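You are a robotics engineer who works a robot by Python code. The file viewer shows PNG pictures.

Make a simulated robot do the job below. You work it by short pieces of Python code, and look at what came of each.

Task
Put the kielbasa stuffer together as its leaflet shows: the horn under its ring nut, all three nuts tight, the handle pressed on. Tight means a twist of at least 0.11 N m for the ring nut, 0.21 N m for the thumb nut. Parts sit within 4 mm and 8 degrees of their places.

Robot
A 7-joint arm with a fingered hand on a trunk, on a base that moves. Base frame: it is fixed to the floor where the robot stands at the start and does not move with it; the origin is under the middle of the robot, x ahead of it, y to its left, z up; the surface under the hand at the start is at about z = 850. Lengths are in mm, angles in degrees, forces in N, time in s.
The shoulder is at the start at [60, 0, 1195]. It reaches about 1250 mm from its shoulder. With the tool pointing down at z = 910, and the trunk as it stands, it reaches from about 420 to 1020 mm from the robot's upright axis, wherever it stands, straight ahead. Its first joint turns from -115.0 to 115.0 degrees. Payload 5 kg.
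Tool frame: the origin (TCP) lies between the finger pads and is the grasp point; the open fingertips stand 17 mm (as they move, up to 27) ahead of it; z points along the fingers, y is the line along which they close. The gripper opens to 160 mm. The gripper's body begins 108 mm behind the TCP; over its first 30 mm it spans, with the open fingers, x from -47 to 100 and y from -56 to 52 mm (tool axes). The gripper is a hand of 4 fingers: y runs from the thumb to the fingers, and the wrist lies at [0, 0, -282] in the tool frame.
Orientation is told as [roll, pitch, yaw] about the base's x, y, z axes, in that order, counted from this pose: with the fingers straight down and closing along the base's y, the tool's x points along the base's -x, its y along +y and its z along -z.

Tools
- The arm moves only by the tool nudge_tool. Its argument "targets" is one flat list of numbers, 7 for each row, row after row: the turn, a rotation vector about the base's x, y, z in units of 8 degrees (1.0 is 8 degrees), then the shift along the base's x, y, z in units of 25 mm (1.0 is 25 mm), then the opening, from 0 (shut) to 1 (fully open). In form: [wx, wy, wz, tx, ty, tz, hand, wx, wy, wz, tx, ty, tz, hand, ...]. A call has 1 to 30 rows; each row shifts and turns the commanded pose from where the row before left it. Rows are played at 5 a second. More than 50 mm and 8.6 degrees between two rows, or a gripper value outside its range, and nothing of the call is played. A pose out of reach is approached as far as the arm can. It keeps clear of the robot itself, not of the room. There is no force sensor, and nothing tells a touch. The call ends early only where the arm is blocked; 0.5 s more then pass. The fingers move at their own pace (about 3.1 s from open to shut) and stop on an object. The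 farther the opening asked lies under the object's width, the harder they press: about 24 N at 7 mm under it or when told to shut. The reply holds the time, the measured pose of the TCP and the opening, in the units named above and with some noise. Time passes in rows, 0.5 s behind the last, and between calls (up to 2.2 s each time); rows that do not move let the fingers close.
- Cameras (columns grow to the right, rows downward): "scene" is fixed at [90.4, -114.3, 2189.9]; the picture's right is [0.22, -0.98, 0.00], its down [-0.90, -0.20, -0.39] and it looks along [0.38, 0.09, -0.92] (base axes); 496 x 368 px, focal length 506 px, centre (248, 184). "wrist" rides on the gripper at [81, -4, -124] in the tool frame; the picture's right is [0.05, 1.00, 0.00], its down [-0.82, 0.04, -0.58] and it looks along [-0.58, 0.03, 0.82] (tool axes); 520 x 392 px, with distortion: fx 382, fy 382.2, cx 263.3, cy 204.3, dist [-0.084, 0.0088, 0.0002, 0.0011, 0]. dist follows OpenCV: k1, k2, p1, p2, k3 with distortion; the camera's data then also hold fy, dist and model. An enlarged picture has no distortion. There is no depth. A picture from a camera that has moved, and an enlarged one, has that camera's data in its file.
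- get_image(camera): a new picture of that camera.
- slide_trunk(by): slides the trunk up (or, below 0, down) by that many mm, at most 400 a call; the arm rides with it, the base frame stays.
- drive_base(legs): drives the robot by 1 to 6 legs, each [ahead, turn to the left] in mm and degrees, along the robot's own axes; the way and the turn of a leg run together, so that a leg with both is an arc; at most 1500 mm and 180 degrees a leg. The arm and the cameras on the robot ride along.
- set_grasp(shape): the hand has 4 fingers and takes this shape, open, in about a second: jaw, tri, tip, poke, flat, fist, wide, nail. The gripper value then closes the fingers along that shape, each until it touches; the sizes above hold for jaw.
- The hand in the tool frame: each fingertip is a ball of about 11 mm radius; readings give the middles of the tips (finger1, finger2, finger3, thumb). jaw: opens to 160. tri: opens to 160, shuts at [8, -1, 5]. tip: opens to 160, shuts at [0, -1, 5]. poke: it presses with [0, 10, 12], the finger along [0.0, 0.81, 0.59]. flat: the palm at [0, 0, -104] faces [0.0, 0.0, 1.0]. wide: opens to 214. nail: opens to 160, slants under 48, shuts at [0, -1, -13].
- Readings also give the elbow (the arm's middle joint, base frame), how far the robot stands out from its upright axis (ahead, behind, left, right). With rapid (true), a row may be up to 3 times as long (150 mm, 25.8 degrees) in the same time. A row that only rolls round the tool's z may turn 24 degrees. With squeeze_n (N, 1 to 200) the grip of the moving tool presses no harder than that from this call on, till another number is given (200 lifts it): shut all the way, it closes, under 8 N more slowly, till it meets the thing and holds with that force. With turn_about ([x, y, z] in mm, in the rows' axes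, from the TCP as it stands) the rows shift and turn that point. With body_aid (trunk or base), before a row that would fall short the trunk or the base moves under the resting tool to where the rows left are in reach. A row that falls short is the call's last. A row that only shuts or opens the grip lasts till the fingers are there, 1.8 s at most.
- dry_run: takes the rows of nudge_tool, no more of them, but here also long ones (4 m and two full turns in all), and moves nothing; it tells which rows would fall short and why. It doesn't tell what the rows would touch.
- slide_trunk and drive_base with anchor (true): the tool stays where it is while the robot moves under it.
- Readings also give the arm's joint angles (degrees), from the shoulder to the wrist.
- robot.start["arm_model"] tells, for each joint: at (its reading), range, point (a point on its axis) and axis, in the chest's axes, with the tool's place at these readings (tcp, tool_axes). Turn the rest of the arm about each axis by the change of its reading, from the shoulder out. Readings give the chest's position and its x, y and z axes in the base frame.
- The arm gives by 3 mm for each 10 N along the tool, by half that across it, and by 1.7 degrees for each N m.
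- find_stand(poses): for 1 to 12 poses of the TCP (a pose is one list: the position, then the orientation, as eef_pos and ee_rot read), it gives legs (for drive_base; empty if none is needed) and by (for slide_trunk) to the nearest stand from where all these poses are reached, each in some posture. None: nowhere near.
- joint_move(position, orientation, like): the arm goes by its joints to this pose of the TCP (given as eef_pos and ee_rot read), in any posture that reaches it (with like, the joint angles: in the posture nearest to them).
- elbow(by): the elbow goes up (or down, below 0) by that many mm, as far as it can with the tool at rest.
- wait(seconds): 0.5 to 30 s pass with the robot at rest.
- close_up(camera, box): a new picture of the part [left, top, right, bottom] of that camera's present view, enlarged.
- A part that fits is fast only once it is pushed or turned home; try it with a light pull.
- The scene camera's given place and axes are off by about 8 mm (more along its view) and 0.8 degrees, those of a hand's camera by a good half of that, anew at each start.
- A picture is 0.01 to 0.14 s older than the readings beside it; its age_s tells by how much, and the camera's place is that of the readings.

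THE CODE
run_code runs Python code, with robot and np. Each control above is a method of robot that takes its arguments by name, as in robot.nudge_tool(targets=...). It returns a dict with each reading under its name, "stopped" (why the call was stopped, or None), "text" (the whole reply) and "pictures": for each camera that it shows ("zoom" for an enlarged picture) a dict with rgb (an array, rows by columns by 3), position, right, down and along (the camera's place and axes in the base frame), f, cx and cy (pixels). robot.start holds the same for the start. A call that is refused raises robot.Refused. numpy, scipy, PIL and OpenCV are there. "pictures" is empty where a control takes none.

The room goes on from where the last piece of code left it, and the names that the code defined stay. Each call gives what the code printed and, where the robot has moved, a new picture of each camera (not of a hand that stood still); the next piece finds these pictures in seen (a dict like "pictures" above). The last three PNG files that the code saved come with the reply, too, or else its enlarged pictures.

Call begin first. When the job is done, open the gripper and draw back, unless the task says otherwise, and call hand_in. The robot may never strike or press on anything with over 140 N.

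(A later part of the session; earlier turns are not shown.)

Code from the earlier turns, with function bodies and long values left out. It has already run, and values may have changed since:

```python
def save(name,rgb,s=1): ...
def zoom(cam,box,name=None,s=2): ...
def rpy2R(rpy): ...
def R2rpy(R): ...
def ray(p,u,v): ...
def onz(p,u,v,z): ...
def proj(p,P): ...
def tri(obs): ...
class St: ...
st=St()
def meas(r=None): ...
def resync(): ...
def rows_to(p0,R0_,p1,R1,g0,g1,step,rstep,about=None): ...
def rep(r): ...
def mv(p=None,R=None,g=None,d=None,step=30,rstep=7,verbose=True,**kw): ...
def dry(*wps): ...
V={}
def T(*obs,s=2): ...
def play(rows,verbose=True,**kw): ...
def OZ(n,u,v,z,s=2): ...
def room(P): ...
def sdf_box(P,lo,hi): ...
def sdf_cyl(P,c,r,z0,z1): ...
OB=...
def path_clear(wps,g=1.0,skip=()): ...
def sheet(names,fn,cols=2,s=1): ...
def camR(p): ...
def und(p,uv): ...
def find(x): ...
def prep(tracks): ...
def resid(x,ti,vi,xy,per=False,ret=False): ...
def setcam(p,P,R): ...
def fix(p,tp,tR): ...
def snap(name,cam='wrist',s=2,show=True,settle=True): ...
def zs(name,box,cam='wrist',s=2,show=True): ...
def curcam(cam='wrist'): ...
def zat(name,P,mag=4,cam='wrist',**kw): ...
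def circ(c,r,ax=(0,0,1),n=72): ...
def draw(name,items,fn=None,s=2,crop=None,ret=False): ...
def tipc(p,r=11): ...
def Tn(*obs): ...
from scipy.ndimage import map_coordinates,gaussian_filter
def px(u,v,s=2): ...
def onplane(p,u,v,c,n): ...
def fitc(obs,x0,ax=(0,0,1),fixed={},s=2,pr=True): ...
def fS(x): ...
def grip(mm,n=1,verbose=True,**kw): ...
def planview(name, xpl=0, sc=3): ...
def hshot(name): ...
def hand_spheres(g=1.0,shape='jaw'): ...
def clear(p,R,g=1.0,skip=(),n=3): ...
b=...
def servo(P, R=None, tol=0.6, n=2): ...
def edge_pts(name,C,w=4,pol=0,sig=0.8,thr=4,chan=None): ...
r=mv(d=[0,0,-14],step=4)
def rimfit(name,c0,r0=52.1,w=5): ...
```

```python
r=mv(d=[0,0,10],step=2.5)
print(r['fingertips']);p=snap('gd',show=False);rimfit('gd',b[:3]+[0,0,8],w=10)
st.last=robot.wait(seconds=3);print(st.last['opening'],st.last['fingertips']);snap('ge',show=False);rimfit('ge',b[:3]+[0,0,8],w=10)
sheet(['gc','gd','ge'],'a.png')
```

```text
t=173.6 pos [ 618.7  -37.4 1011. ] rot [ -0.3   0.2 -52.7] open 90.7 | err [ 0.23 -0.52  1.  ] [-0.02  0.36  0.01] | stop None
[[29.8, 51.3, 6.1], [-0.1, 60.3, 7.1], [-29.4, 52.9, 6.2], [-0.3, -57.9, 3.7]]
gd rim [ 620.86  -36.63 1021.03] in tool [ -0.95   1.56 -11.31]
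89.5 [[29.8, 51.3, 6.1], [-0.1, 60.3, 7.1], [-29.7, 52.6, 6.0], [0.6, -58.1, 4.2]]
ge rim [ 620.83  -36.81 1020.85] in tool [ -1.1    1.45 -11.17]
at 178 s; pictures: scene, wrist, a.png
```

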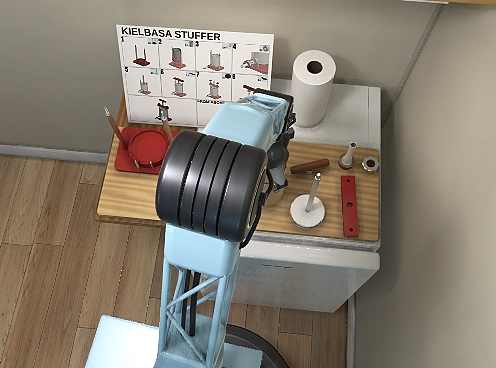

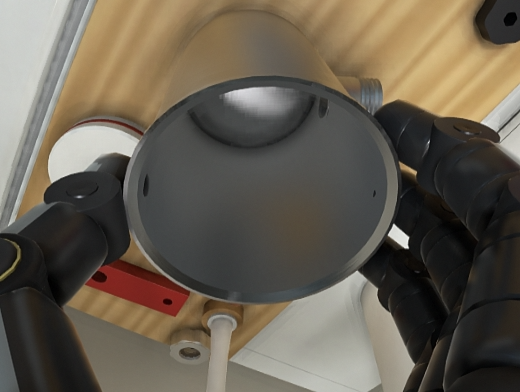

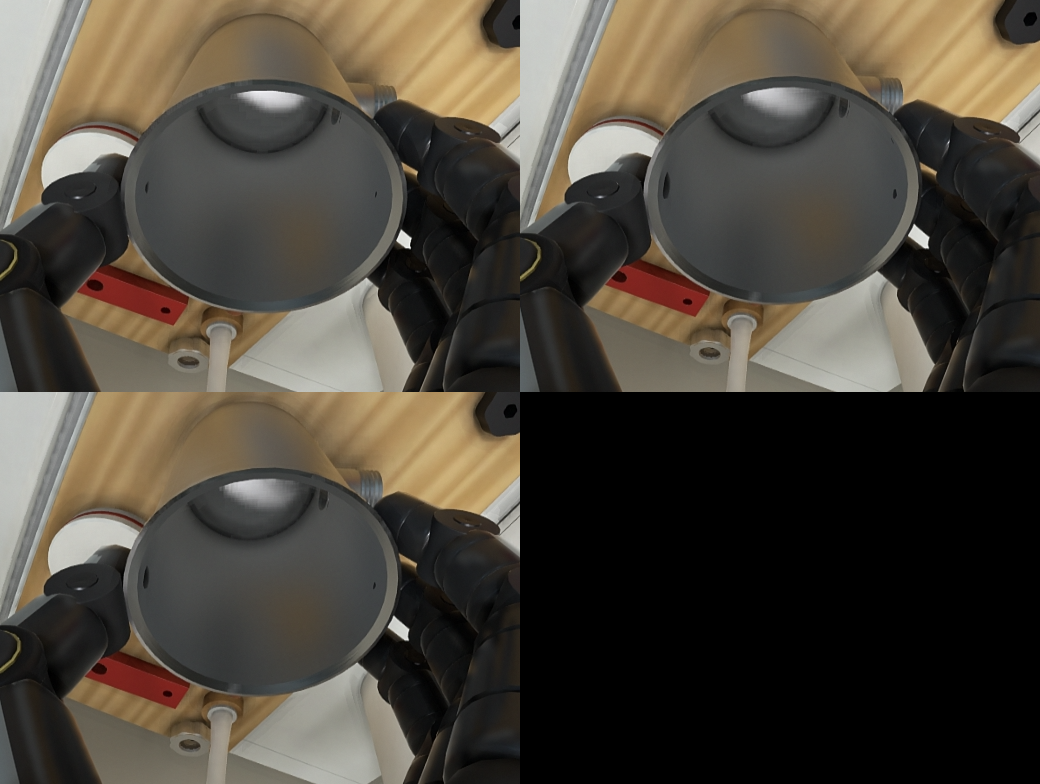

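```python
r=mv(d=[0,0,-5],step=2)
grip(110,2)
r=mv(d=[0,0,-4],step=3)
snap('ga',show=False);b=rimfit('ga',b[:3],w=8)
for w in (100,92,86,81):
    grip(w,2);snap('g%d'%w,show=False);x=rimfit('g%d'%w,b[:3],w=6)
    if np.linalg.norm(x[:2]-b[:2])>5: break
sheet(['ga','g92','g86','g81'],'a.png')
```

```text
t=178.7 pos [ 619.5  -38.2 1005.9] rot [ -0.3   0.2 -52.7] open 89.2 | err [ 1.03 -1.32  0.9 ] [-0.02  0.36  0.01] | stop None
open 110.6 [[30.5, 64.2, 5.9], [0.0, 66.3, 5.2], [-30.1, 65.5, 6.2], [-0.1, -69.0, 3.1]]
t=181.3 pos [ 619.2  -37.4 1000.6] rot [ -0.3   0.2 -52.7] open 109.4 | err [ 0.73 -0.52 -0.4 ] [-0.02  0.36  0.01] | stop None
ga rim [ 616.82  -38.56 1015.88] in tool [ -0.33  -2.73 -14.4 ]
open 99.8 [[29.6, 61.4, 5.9], [-0.3, 59.2, 6.1], [-30.4, 61.5, 5.4], [-0.1, -65.9, 4.2]]
g100 rim [ 617.72  -37.84 1016.81] in tool [ -0.24  -1.93 -16.12]
open 90.0 [[30.0, 54.2, 6.2], [-0.3, 59.2, 6.1], [-30.2, 54.9, 6.7], [-0.1, -58.9, 3.9]]
g92 rim [ 616.8   -39.34 1013.73] in tool [ -0.61  -3.86 -12.82]
open 88.6 [[29.9, 52.6, 5.2], [-0.9, 59.8, 5.6], [-30.2, 51.9, 6.8], [0.4, -57.8, 3.7]]
g86 rim [ 617.82  -38.93 1013.95] in tool [  0.25  -2.93 -13.29]
open 86.6 [[30.0, 51.1, 5.3], [-0.9, 59.8, 5.6], [-30.1, 52.2, 5.6], [-0.5, -57.0, 3.4]]
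g81 rim [ 617.21  -38.64 1015.48] in tool [  0.84  -3.29 -14.95]
at 189 s; pictures: scene, wrist, a.png
```

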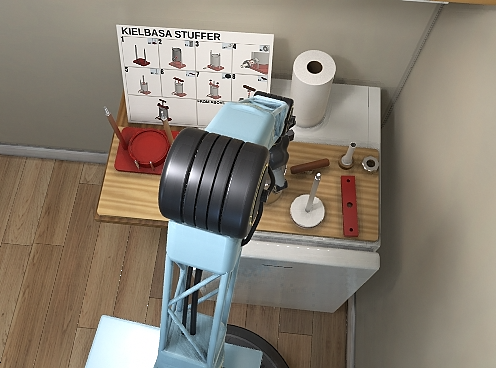

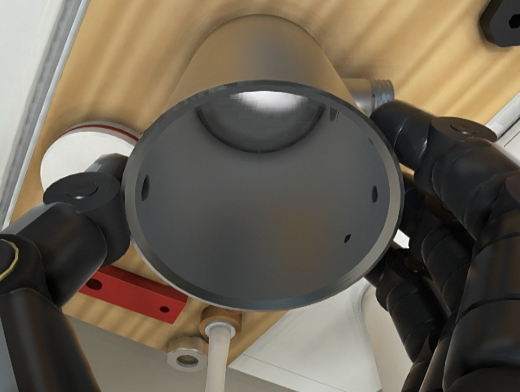

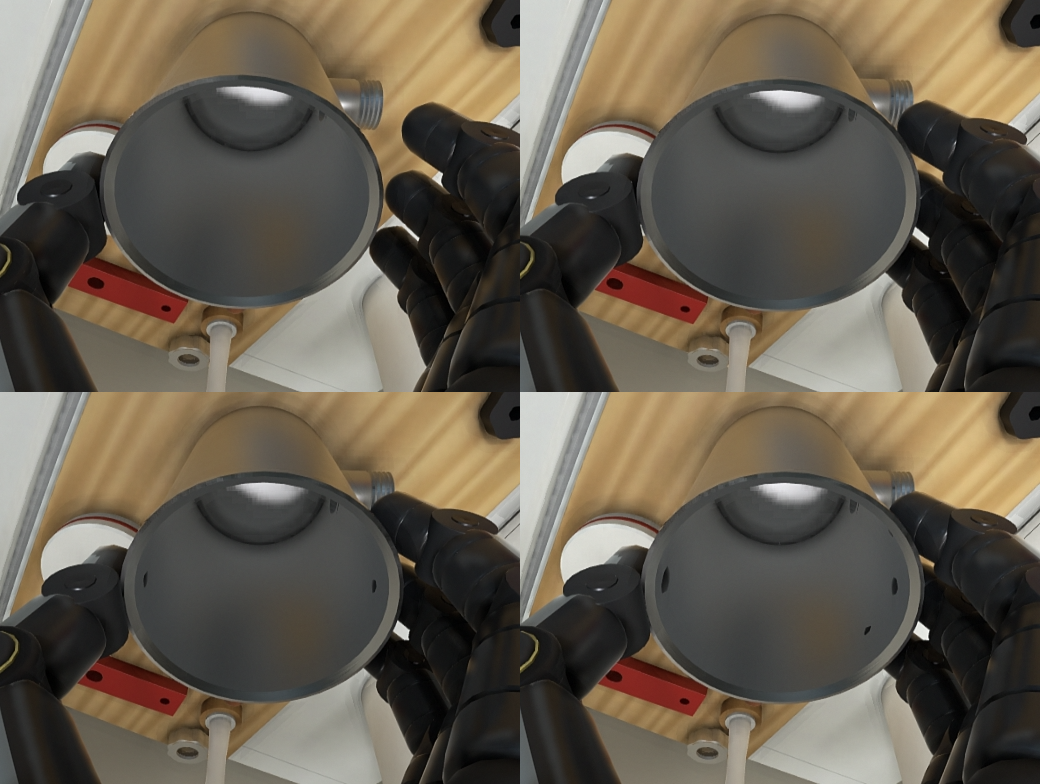

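```python
r=mv(d=[0,0,15],step=3)
print(r['fingertips']);p=snap('gd',show=False)
st.last=robot.wait(seconds=4);print(st.last['opening'],st.last['fingertips']);snap('ge',show=False)
sheet(['g81','gd','ge'],'a.png')
zat('s',[618,-37,900],4,'scene')
```

```text
t=189.8 pos [ 619.1  -36.8 1016.3] rot [ -0.2   0.2 -52.7] open 86.6 | err [0.63 0.08 0.3 ] [0.04 0.28 0.01] | stop None
[[30.0, 51.1, 5.3], [-0.9, 59.8, 5.6], [-30.1, 52.2, 5.6], [-0.5, -57.0, 3.4]]
86.6 [[30.0, 51.1, 5.3], [-0.9, 59.8, 5.6], [-30.1, 52.2, 5.6], [-0.5, -57.0, 3.4]]
at 195 s; pictures: scene, wrist, a.png, s.png
```

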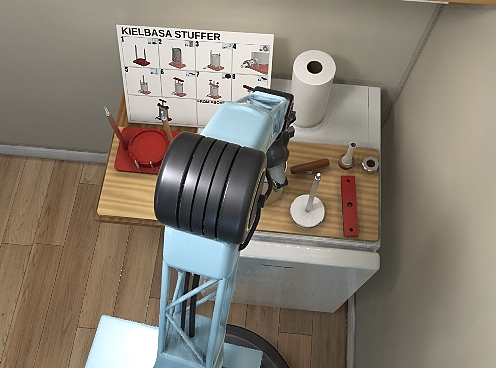

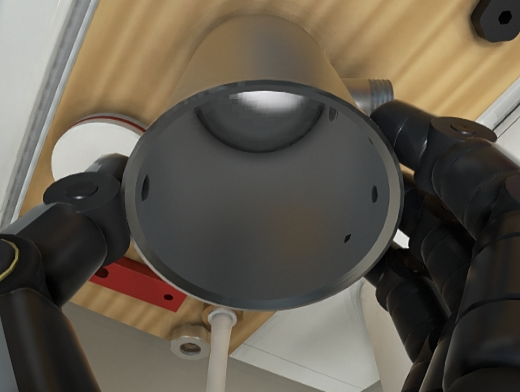

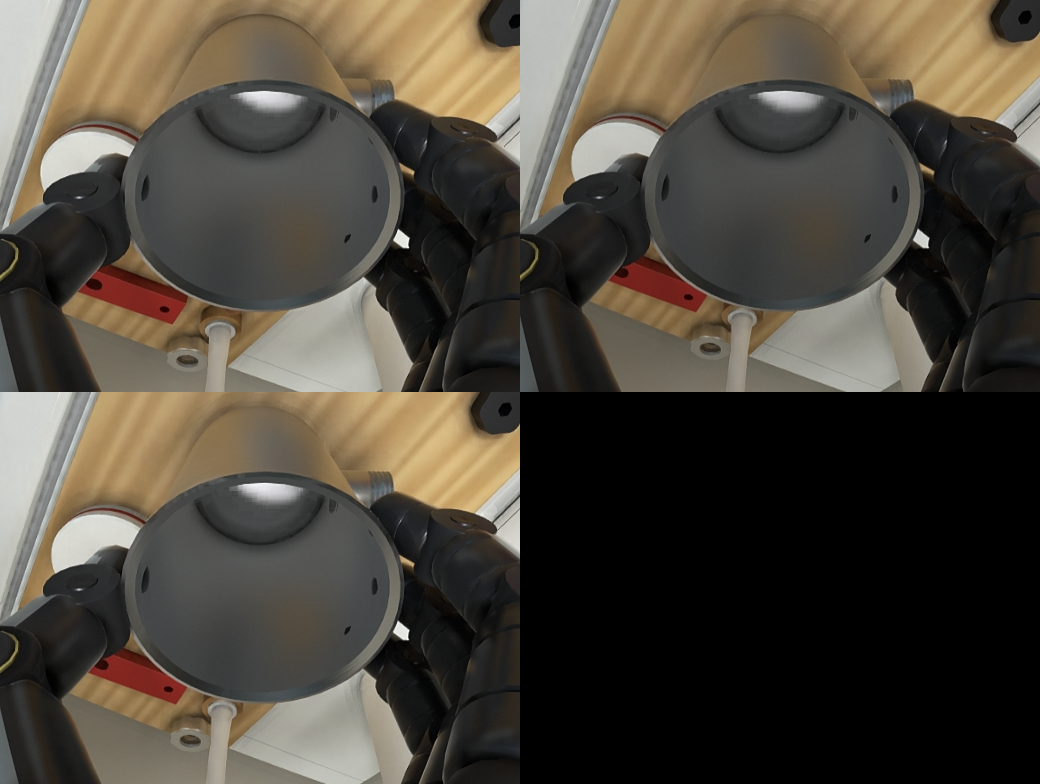

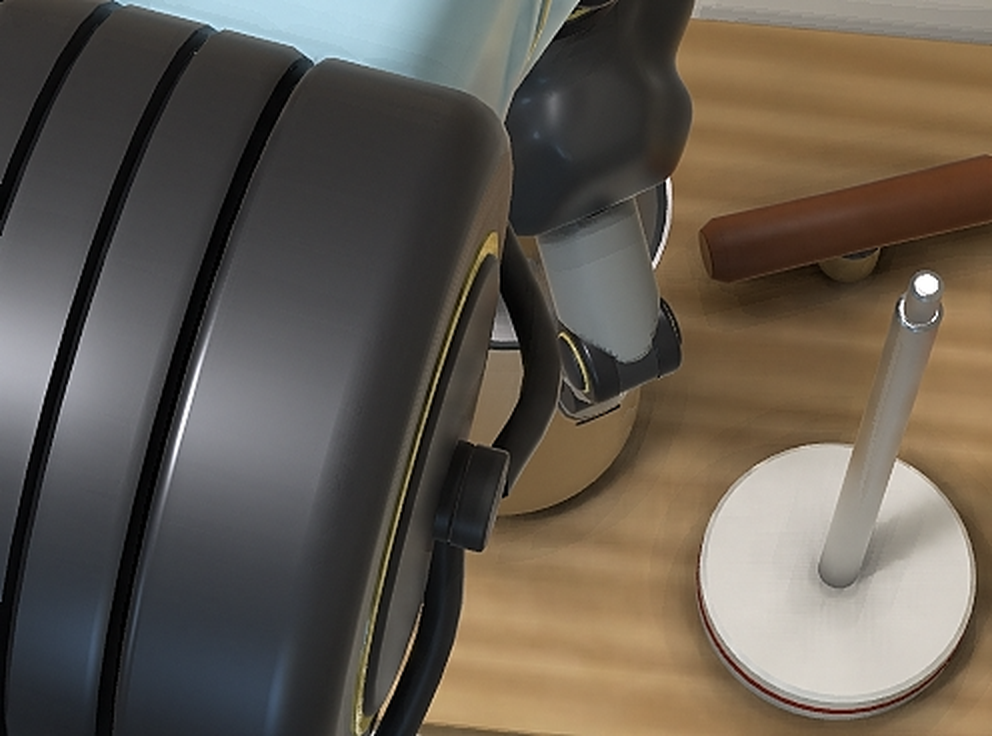

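```python
snap('gf')
zs('gz',[290,50,420,148])
zs('gy',[160,0,360,151])
```

```text
at 195 s; pictures: scene, wrist, gf.png, gz.png, gy.png
```

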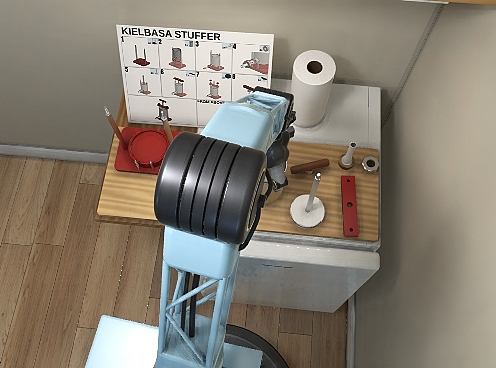

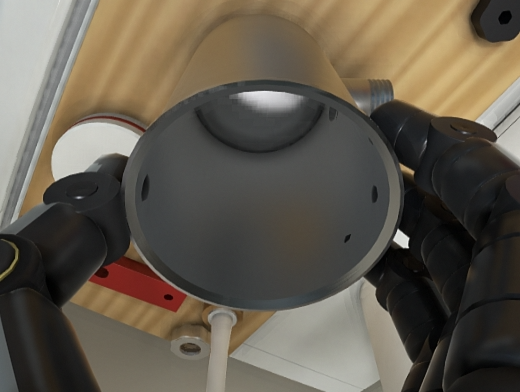

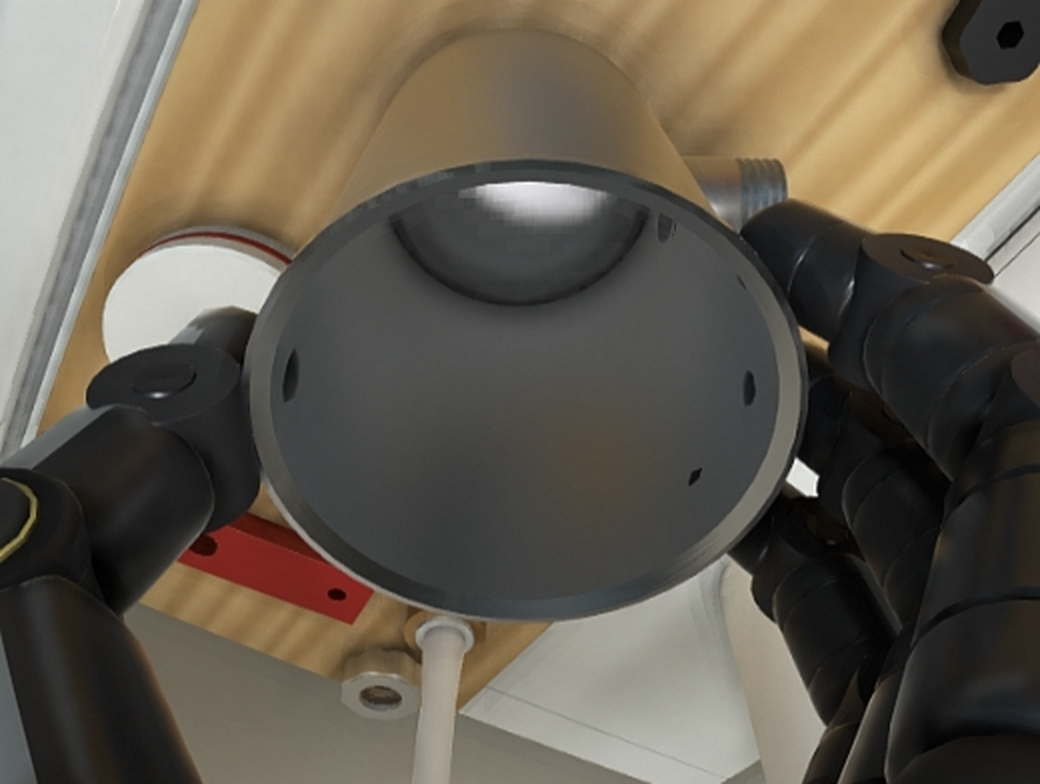

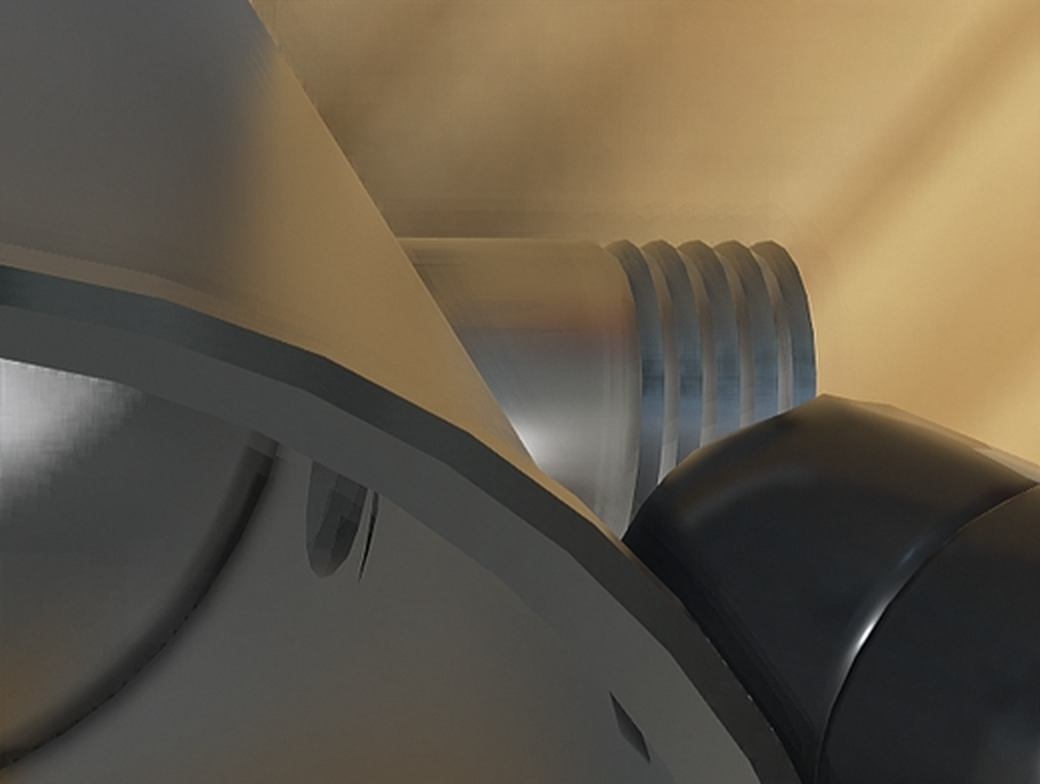

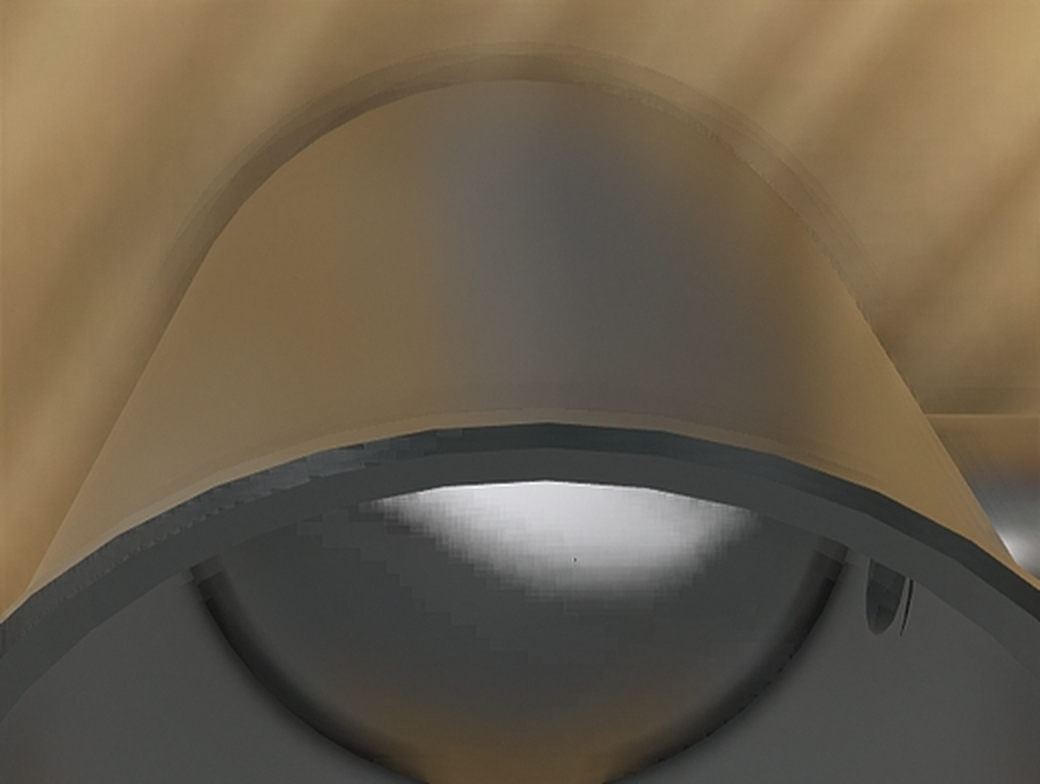

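```python
p=V['gf'];tp,tR=p['tp'],p['tR']
rim=fitc([('gf',[(249,385),(806,385),(530,159),(540,620),(330,565),(720,560),(330,222),(720,222)])],[618,-37,1031,52.1],fixed={3:52.1})
zb=rim[2]-151.5
bot=fitc([('gy',[(520,80),(400,100),(300,152),(240,208),(650,100),(750,160),(820,235)])],[618,-37,zb,50.5],fixed={2:zb})
# outlet direction from its upper outline in the picture
def outl(a):
    d=np.array([np.cos(np.radians(a)),np.sin(np.radians(a)),0]);c=np.r_[bot[:2],zb+26]+d*81.5
    uv=proj(V['gz'],circ(c,16,d,360));return (uv[uv[:,1].argmin()]+.5)*2,(uv[:,0].max()+.5)*2
for a in (36,37,38,39,40,41,42): print(a,outl(a))
print('tool',tp,R2rpy(tR),tR.T@(rim[:3]-tp),tR.T@(bot[:3]-tp))
```

```text
[ 621.06  -35.45 1031.44   52.1 ] rms 0.58
[621.15 -37.85 879.94  51.42] rms 0.17
36 (array([755.83, 328.39]), np.float64(797.3703658931365))
37 (array([756.7 , 311.32]), np.float64(799.780871823667))
38 (array([758.39, 294.15]), np.float64(801.9786338530444))
39 (array([759.78, 276.92]), np.float64(803.9630924108849))
40 (array([759.77, 259.61]), np.float64(805.7466837483942))
41 (array([760.53, 242.22]), np.float64(807.3313816102122))
42 (array([760.97, 224.77]), np.float64(808.729508689479))
tool [ 619.04  -36.26 1015.6 ] [ -0.28   0.2  -52.75] [ -0.52   2.02 -15.85] [ -3.01   1.37 135.64]
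at 195 s; pictures: none, as the robot has not moved
```

```python
del OB['barrel']
ps=[([618,-37,1075],[0,0,-52.7]),([570,90,1088],[0,0,20]),([550,180,1088],[0,0,92.8]),([555,298,1088],[0,0,92.8])]
path_clear(ps,g=0.55);dry(*ps)
for p,o in ps:
    r=mv(p,o,step=12,rstep=4)
    if r['stopped']: break
print(r['joint angles'],r['elbow'])
snap('t');zat('s',[600,300,950],3,'scene')
```

```text
[ 618.  -37. 1075.] [(62, 'plunger', 23), (106, 'leaflet', 7), (118, 'shelf', 0)]
[ 570.   90. 1088.] [(62, 'plunger', 23), (99, 'postR', 7), (118, 'shelf', 0)]
[ 550.  180. 1088.] [(59, 'postR', 23), (134, 'shelf', 0), (166, 'plunger', 23)]
[ 555.  298. 1088.] [(36, 'postR', 22), (68, 'postL', 22), (128, 'shelf', 0)]
every row is in reach
fingertips at the last pose, as now bent (base frame): [[506.0, 265.0, 1082.0], [495.0, 295.0, 1082.0], [502.0, 325.0, 1082.0], [612.0, 300.0, 1084.0]]
t=196.8 pos [ 618.8  -36.7 1075.6] rot [ -0.3   0.2 -52.7] open 86.6 | err [0.8 0.3 0.6] [-0.02  0.36  0.  ] | stop None
t=201.1 pos [ 571.4   89.8 1087.2] rot [ 0.1  0.1 19.7] open 86.6 | err [ 1.4 -0.2 -0.8] [ 0.06  0.13 -0.3 ] | stop None
t=205.3 pos [ 550.6  179.  1087.5] rot [ 0.  -0.1 92.6] open 86.9 | err [ 0.6 -1.  -0.5] [ 0.1  0.  -0.2] | stop None
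t=207.8 pos [ 556.   297.1 1087.1] rot [ 0.1  0.1 92.6] open 86.9 | err [ 1.  -0.9 -0.9] [-0.1  0.1 -0.2] | stop None
[-2.3, 23.2, 35.1, 112.9, -17.5, 49.2, -135.9] [287.8, 32.2, 1641.1]
at 208 s; pictures: scene, wrist, t.png, s.png
```

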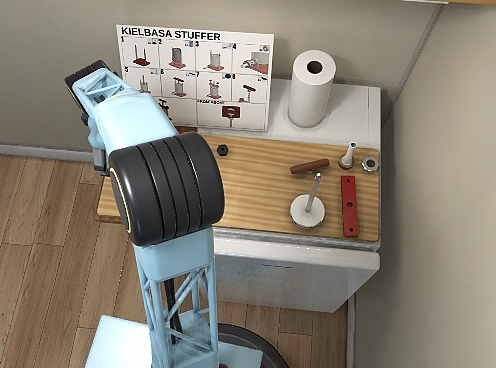

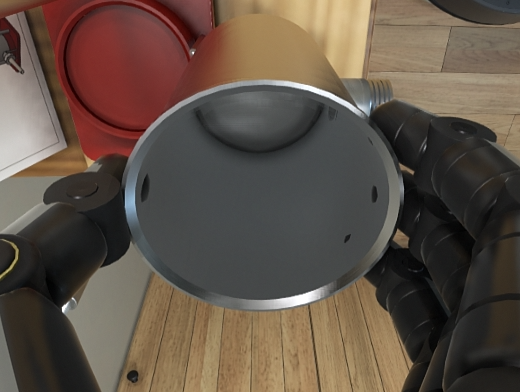

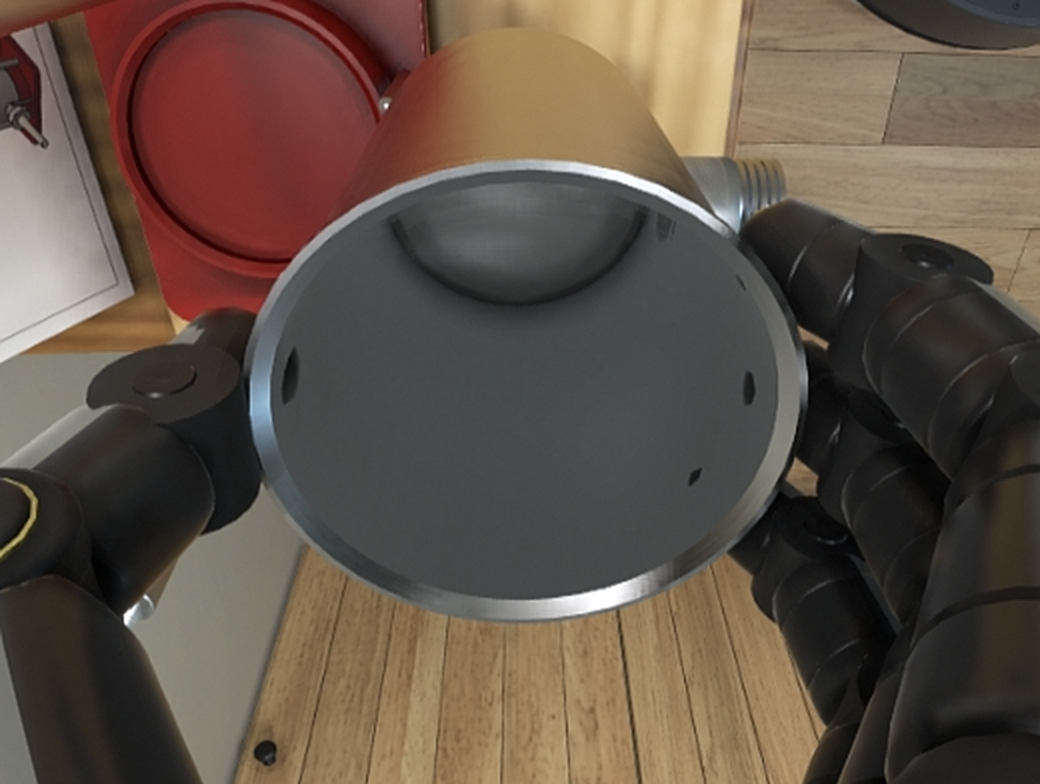

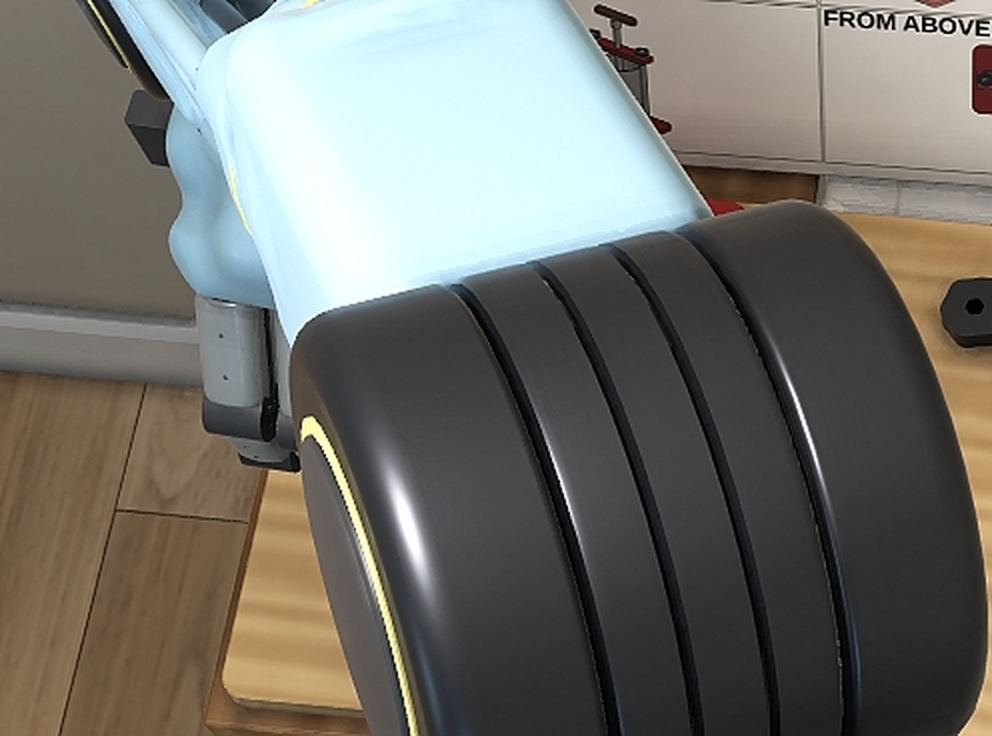

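```python
fitc([('t',[(111,130),(270,279),(150,232),(135,50)])],[660.5,310.2,911.1,56.8],fixed={2:911.1,3:56.8})
print(OZ('t',386,104,936.1))
BC=np.array([660.5,310.2])
r=mv([662,310.2,1088],step=10)
r=mv([662,310.2,1056],step=6)
p=snap('t',show=False);c=p['tp']+p['tR']@[-0.3,1.8,135.6];print('bottom centre',c,R2rpy(p['tR']))
draw('t',[circ([*BC,911.1],56.8),np.array([[602.8,282.4,936.1]]),np.array([[597.9,323.6,936.1]])])
zs('gz',[270,30,400,128])
```

```text
[660.96 314.41 911.1   56.8 ] rms 1.74
[603.   282.14 936.1 ]
t=210.8 pos [ 663.2  309.9 1087.3] rot [ 0.1  0.  92.6] open 86.9 | err [ 1.2 -0.3 -0.7] [-0.   0.1 -0.2] | stop None
t=212.5 pos [ 661.7  311.2 1056.5] rot [ 0.   0.  92.6] open 86.9 | err [-0.3  1.   0.5] [-0.  -0.  -0.2] | stop None
bottom centre [659.37 311.16 921.32] [ 0.03  0.02 92.62]
at 213 s; pictures: scene, wrist, t.png, gz.png
```

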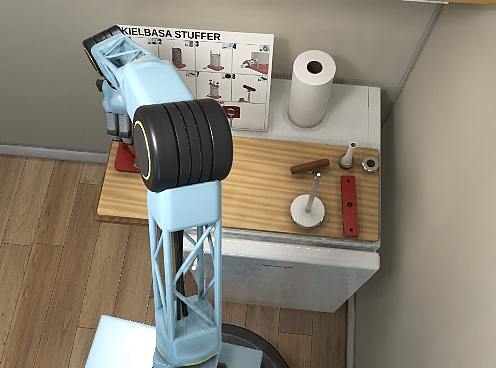

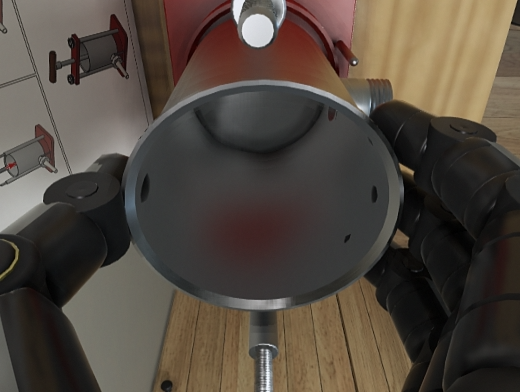

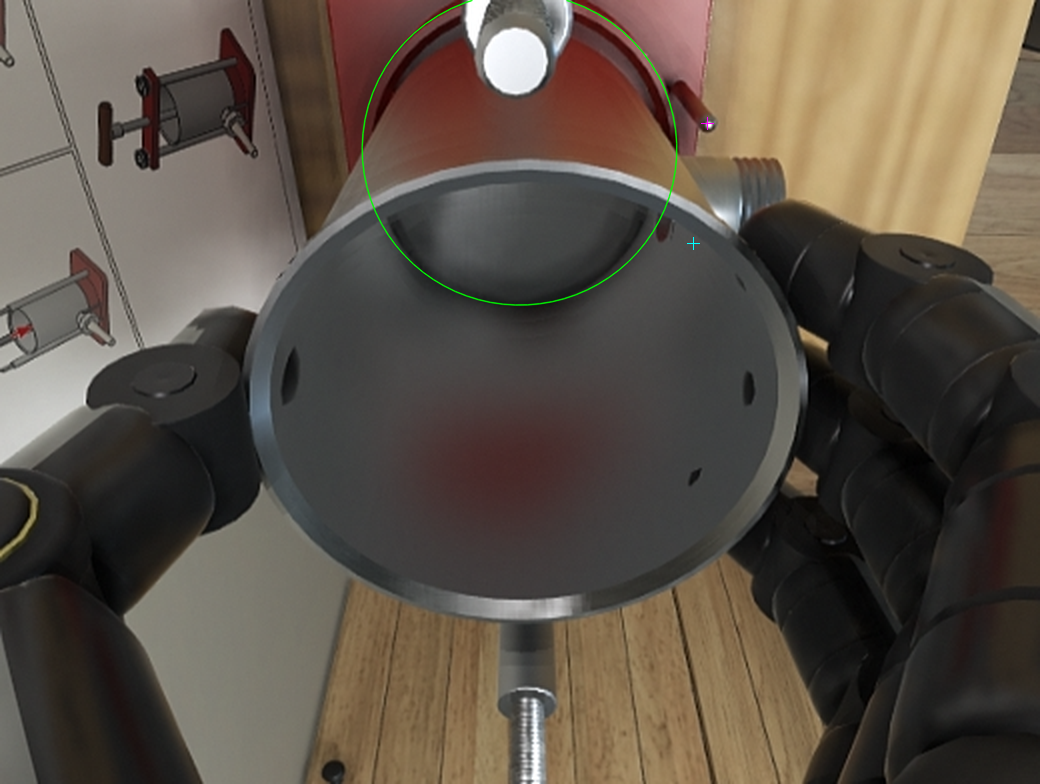

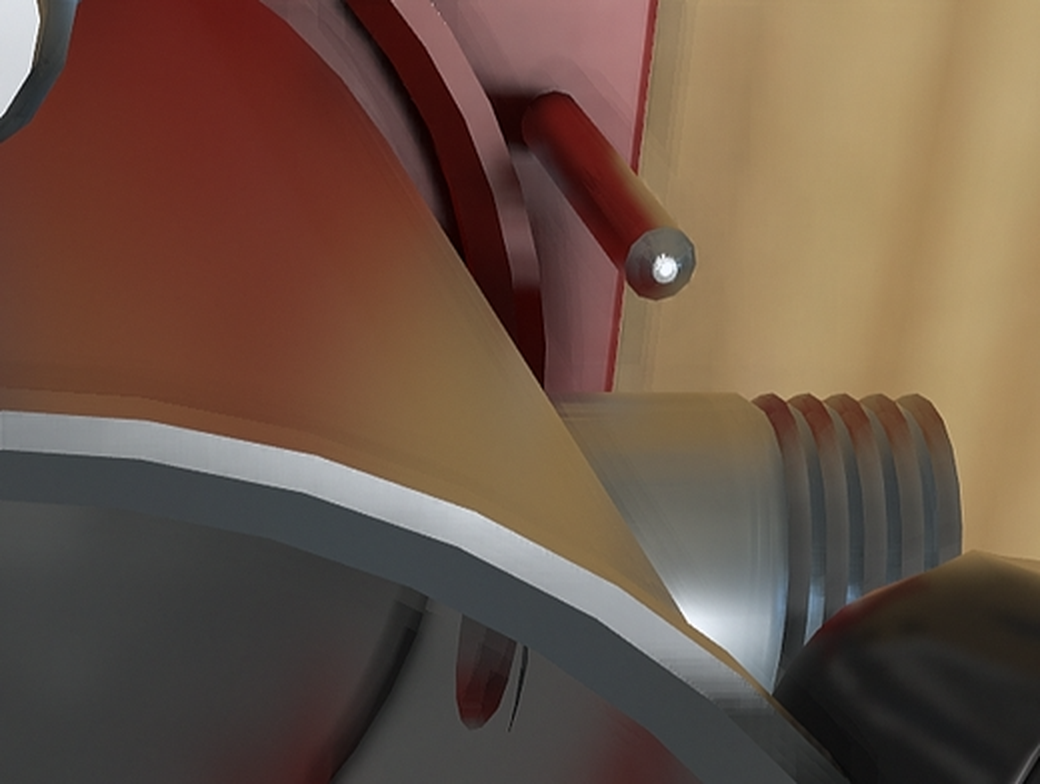

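```python
DO=np.array([np.cos(np.radians(186.5)),np.sin(np.radians(186.5)),0])
c0=np.r_[BC,c[2]+26]+DO*81.5
uv=proj(V['gz'],circ(c0,16,DO,360));print('ideal outlet top/right',(uv[uv[:,1].argmin()]+.5)*2,(uv[:,0].max()+.5)*2,'pin',(proj(V['gz'],[602.8,282.4,936.1])+.5)*2)
r=mv(d=[1.0,-0.8,0])
r=mv(d=[0,0,-8],step=2);snap('ga',show=False)
r=mv(d=[0,0,-7],step=1.5);p=snap('gb',show=False);print(p['tp']+p['tR']@[-0.3,1.8,135.6],r['fingertips'])
sheet(['t','ga','gb'],'a.png')
zs('gz',[270,30,400,128])
```

```text
ideal outlet top/right [917.5  349.93] 965.3671914381606 pin [[654.54 258.5 ]]
t=213.4 pos [ 662.8  310.3 1055.8] rot [ 0.1  0.  92.6] open 86.8 | err [-0.2  0.9 -0.2] [-0.   0.1 -0.2] | stop None
t=214.5 pos [ 662.2  309.  1047.3] rot [ 0.   0.  92.6] open 86.8 | err [-0.8 -0.4 -0.7] [-0.  -0.  -0.2] | stop None
t=216.5 pos [ 663.6  309.2 1041. ] rot [ 0.2  0.  92.6] open 86.8 | err [ 0.6 -0.2  0. ] [-0.01  0.2  -0.2 ] | stop None
[660.67 308.78 905.03] [[30.0, 51.1, 5.3], [-0.2, 60.2, 6.0], [-30.1, 52.2, 5.6], [-0.5, -57.0, 3.4]]
at 217 s; pictures: scene, wrist, a.png, gz.png
```

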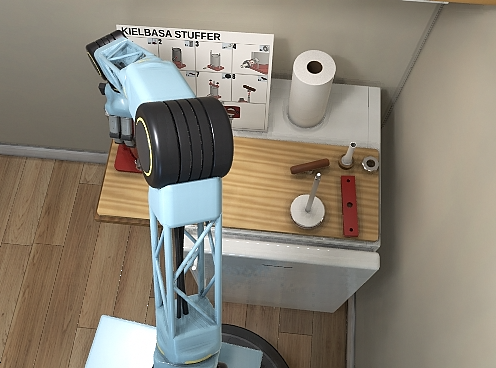

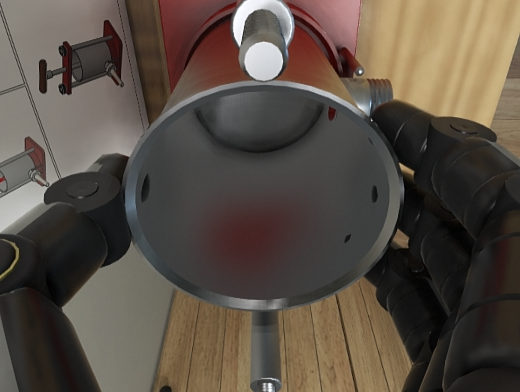

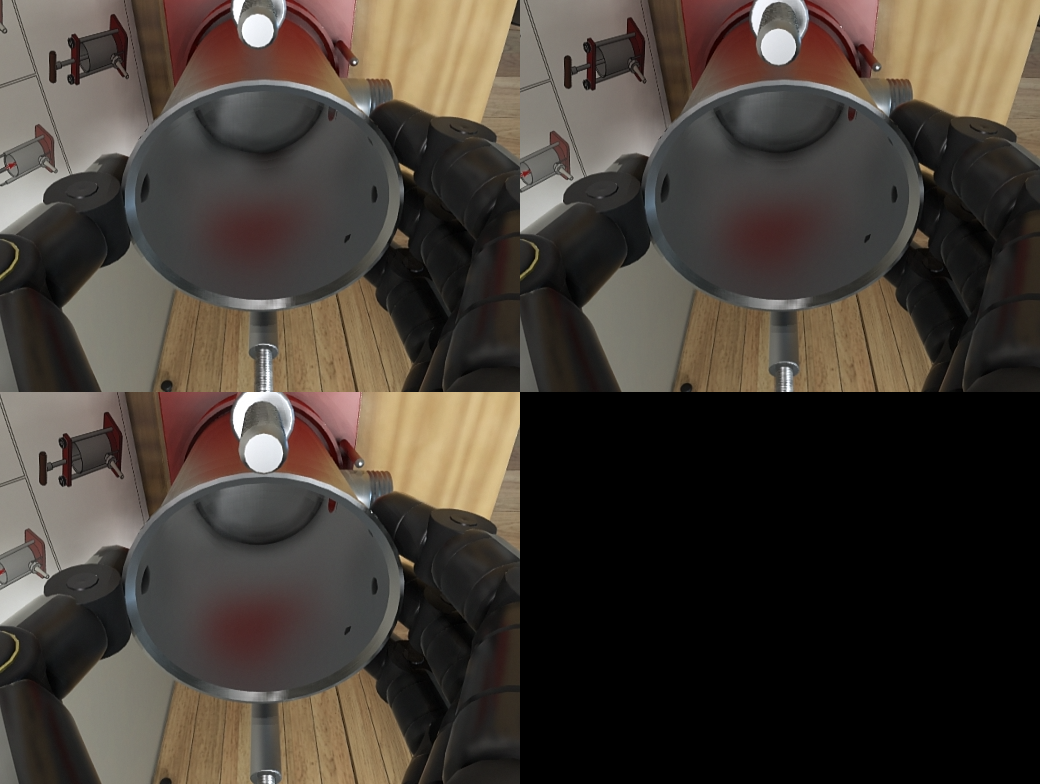

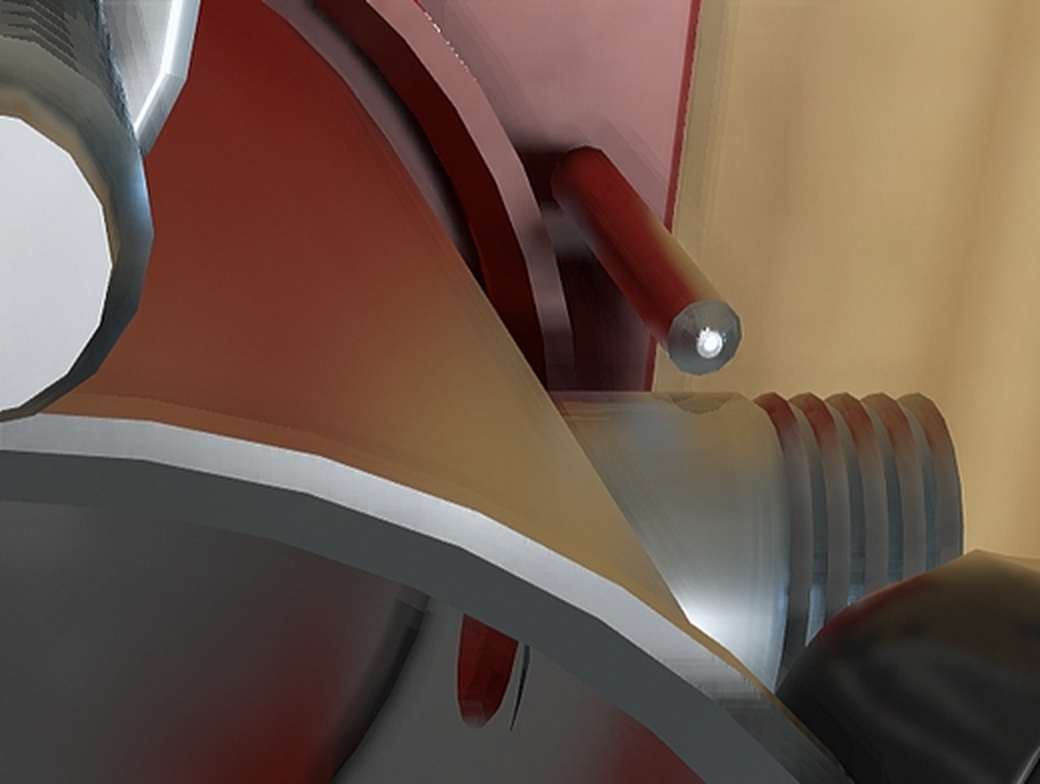

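```python
for i in range(3):
    r=mv(d=[0,0,-2],step=1);p=snap('g%d'%i,show=False);print(p['tp']+p['tR']@[-0.3,1.8,135.6],p['tp']-st.p)
sheet(['gb','g0','g1','g2'],'a.png')
zs('gz',[270,30,400,128])
```

```text
t=217.7 pos [ 664.4  308.4 1038.1] rot [ 0.2  0.1 92.6] open 87.1 | err [ 1.4 -1.  -0.9] [-0.11  0.2  -0.2 ] | stop None
[660.64 309.59 903.23] [ 0.15  0.17 -0.18]
t=218.7 pos [ 662.6  309.3 1038.3] rot [ 0.1  0.1 92.6] open 87.1 | err [-0.4 -0.1  1.3] [-0.1  0.1 -0.2] | stop None
[659.64 309.92 902.1 ] [-1.14  0.44  0.69]
t=219.9 pos [ 663.3  309.  1036.5] rot [ 0.2  0.  92.6] open 87.0 | err [ 0.3 -0.4  1.5] [-0.01  0.2  -0.2 ] | stop None
[659.8  309.27 901.24] [-0.36 -0.46  1.82]
at 220 s; pictures: scene, wrist, a.png, gz.png
```

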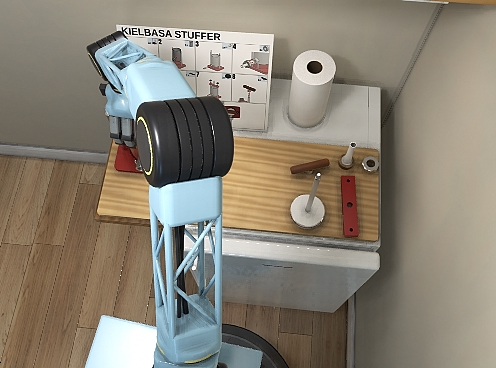

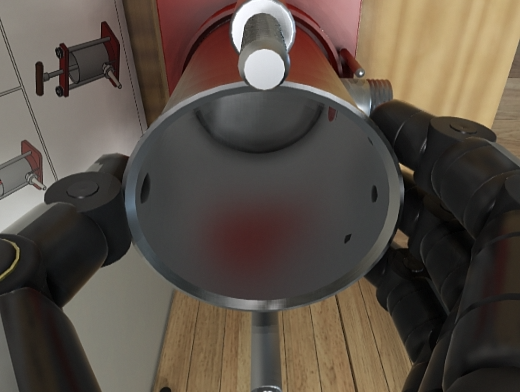

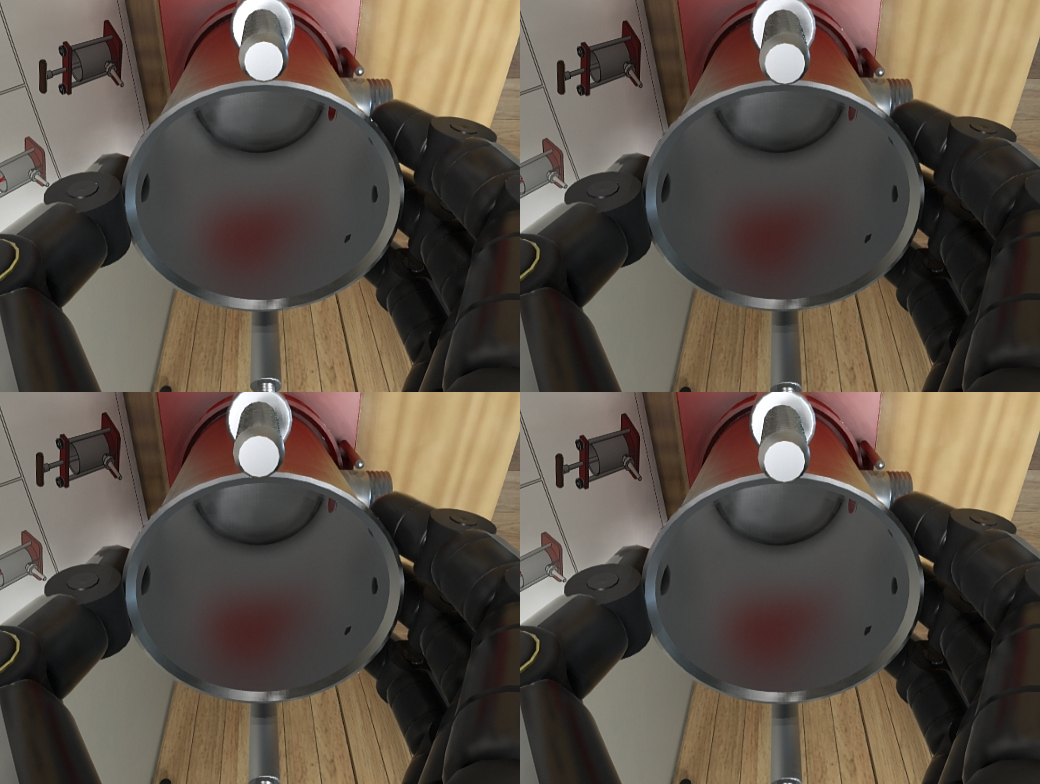

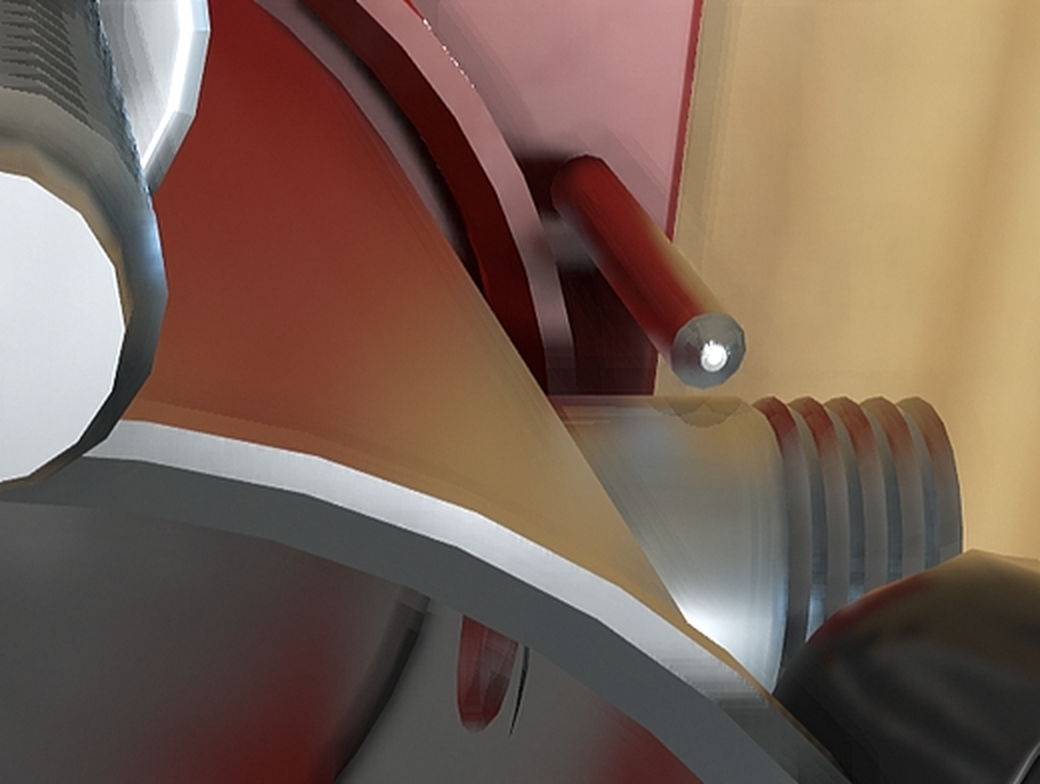

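```python
grip(125,2)
r=mv(d=[0,0,50],step=8)
ps=[([580,301,1110],[0,0,92.8]),([530,295,1110],[0,0,92.8]),([510,290,1090],[0,-5,6.5])]
OB['barrel']=lambda P:sdf_cyl(P,BC,52,850,1054)
path_clear(ps,g=0.78)
for p,o in ps:
    r=mv(p,o,step=15)
    if r['stopped']: break
snap('f1');zat('f1o',[585,302,928],4)
```

```text
open 124.9 [[30.0, 71.9, 5.2], [-0.5, 73.8, 5.5], [-30.1, 72.6, 7.5], [0.2, -74.8, 3.8]]
t=224.3 pos [ 663.6  310.4 1084.4] rot [ 0.   0.1 92.7] open 124.8 | err [ 0.6  1.  -0.6] [-0.1 -0.  -0.1] | stop None
[ 580.  301. 1110.] [(20, 'barrel', 11), (47, 'postR', 21), (57, 'postL', 21)]
[ 530.  295. 1110.] [(40, 'barrel', 21), (48, 'postR', 21), (57, 'postL', 21)]
[ 510.  290. 1090.] [(39, 'barrel', 21), (59, 'postR', 21), (76, 'postL', 21)]
t=225.9 pos [ 580.6  302.4 1109.4] rot [-0.1  0.1 92.7] open 124.8 | err [ 0.6  1.4 -0.6] [-0.1 -0.1 -0.1] | stop None
t=227.0 pos [ 528.5  295.7 1111.4] rot [-0.1  0.  92.6] open 124.8 | err [-1.5  0.7  1.4] [ 0.  -0.1 -0.2] | stop None
t=230.2 pos [ 511.   289.8 1090.4] rot [-0.2 -4.9  6.7] open 124.8 | err [ 1.  -0.2  0.4] [-0.21  0.08  0.18] | stop None
at 231 s; pictures: scene, wrist, f1.png, f1o.png
```

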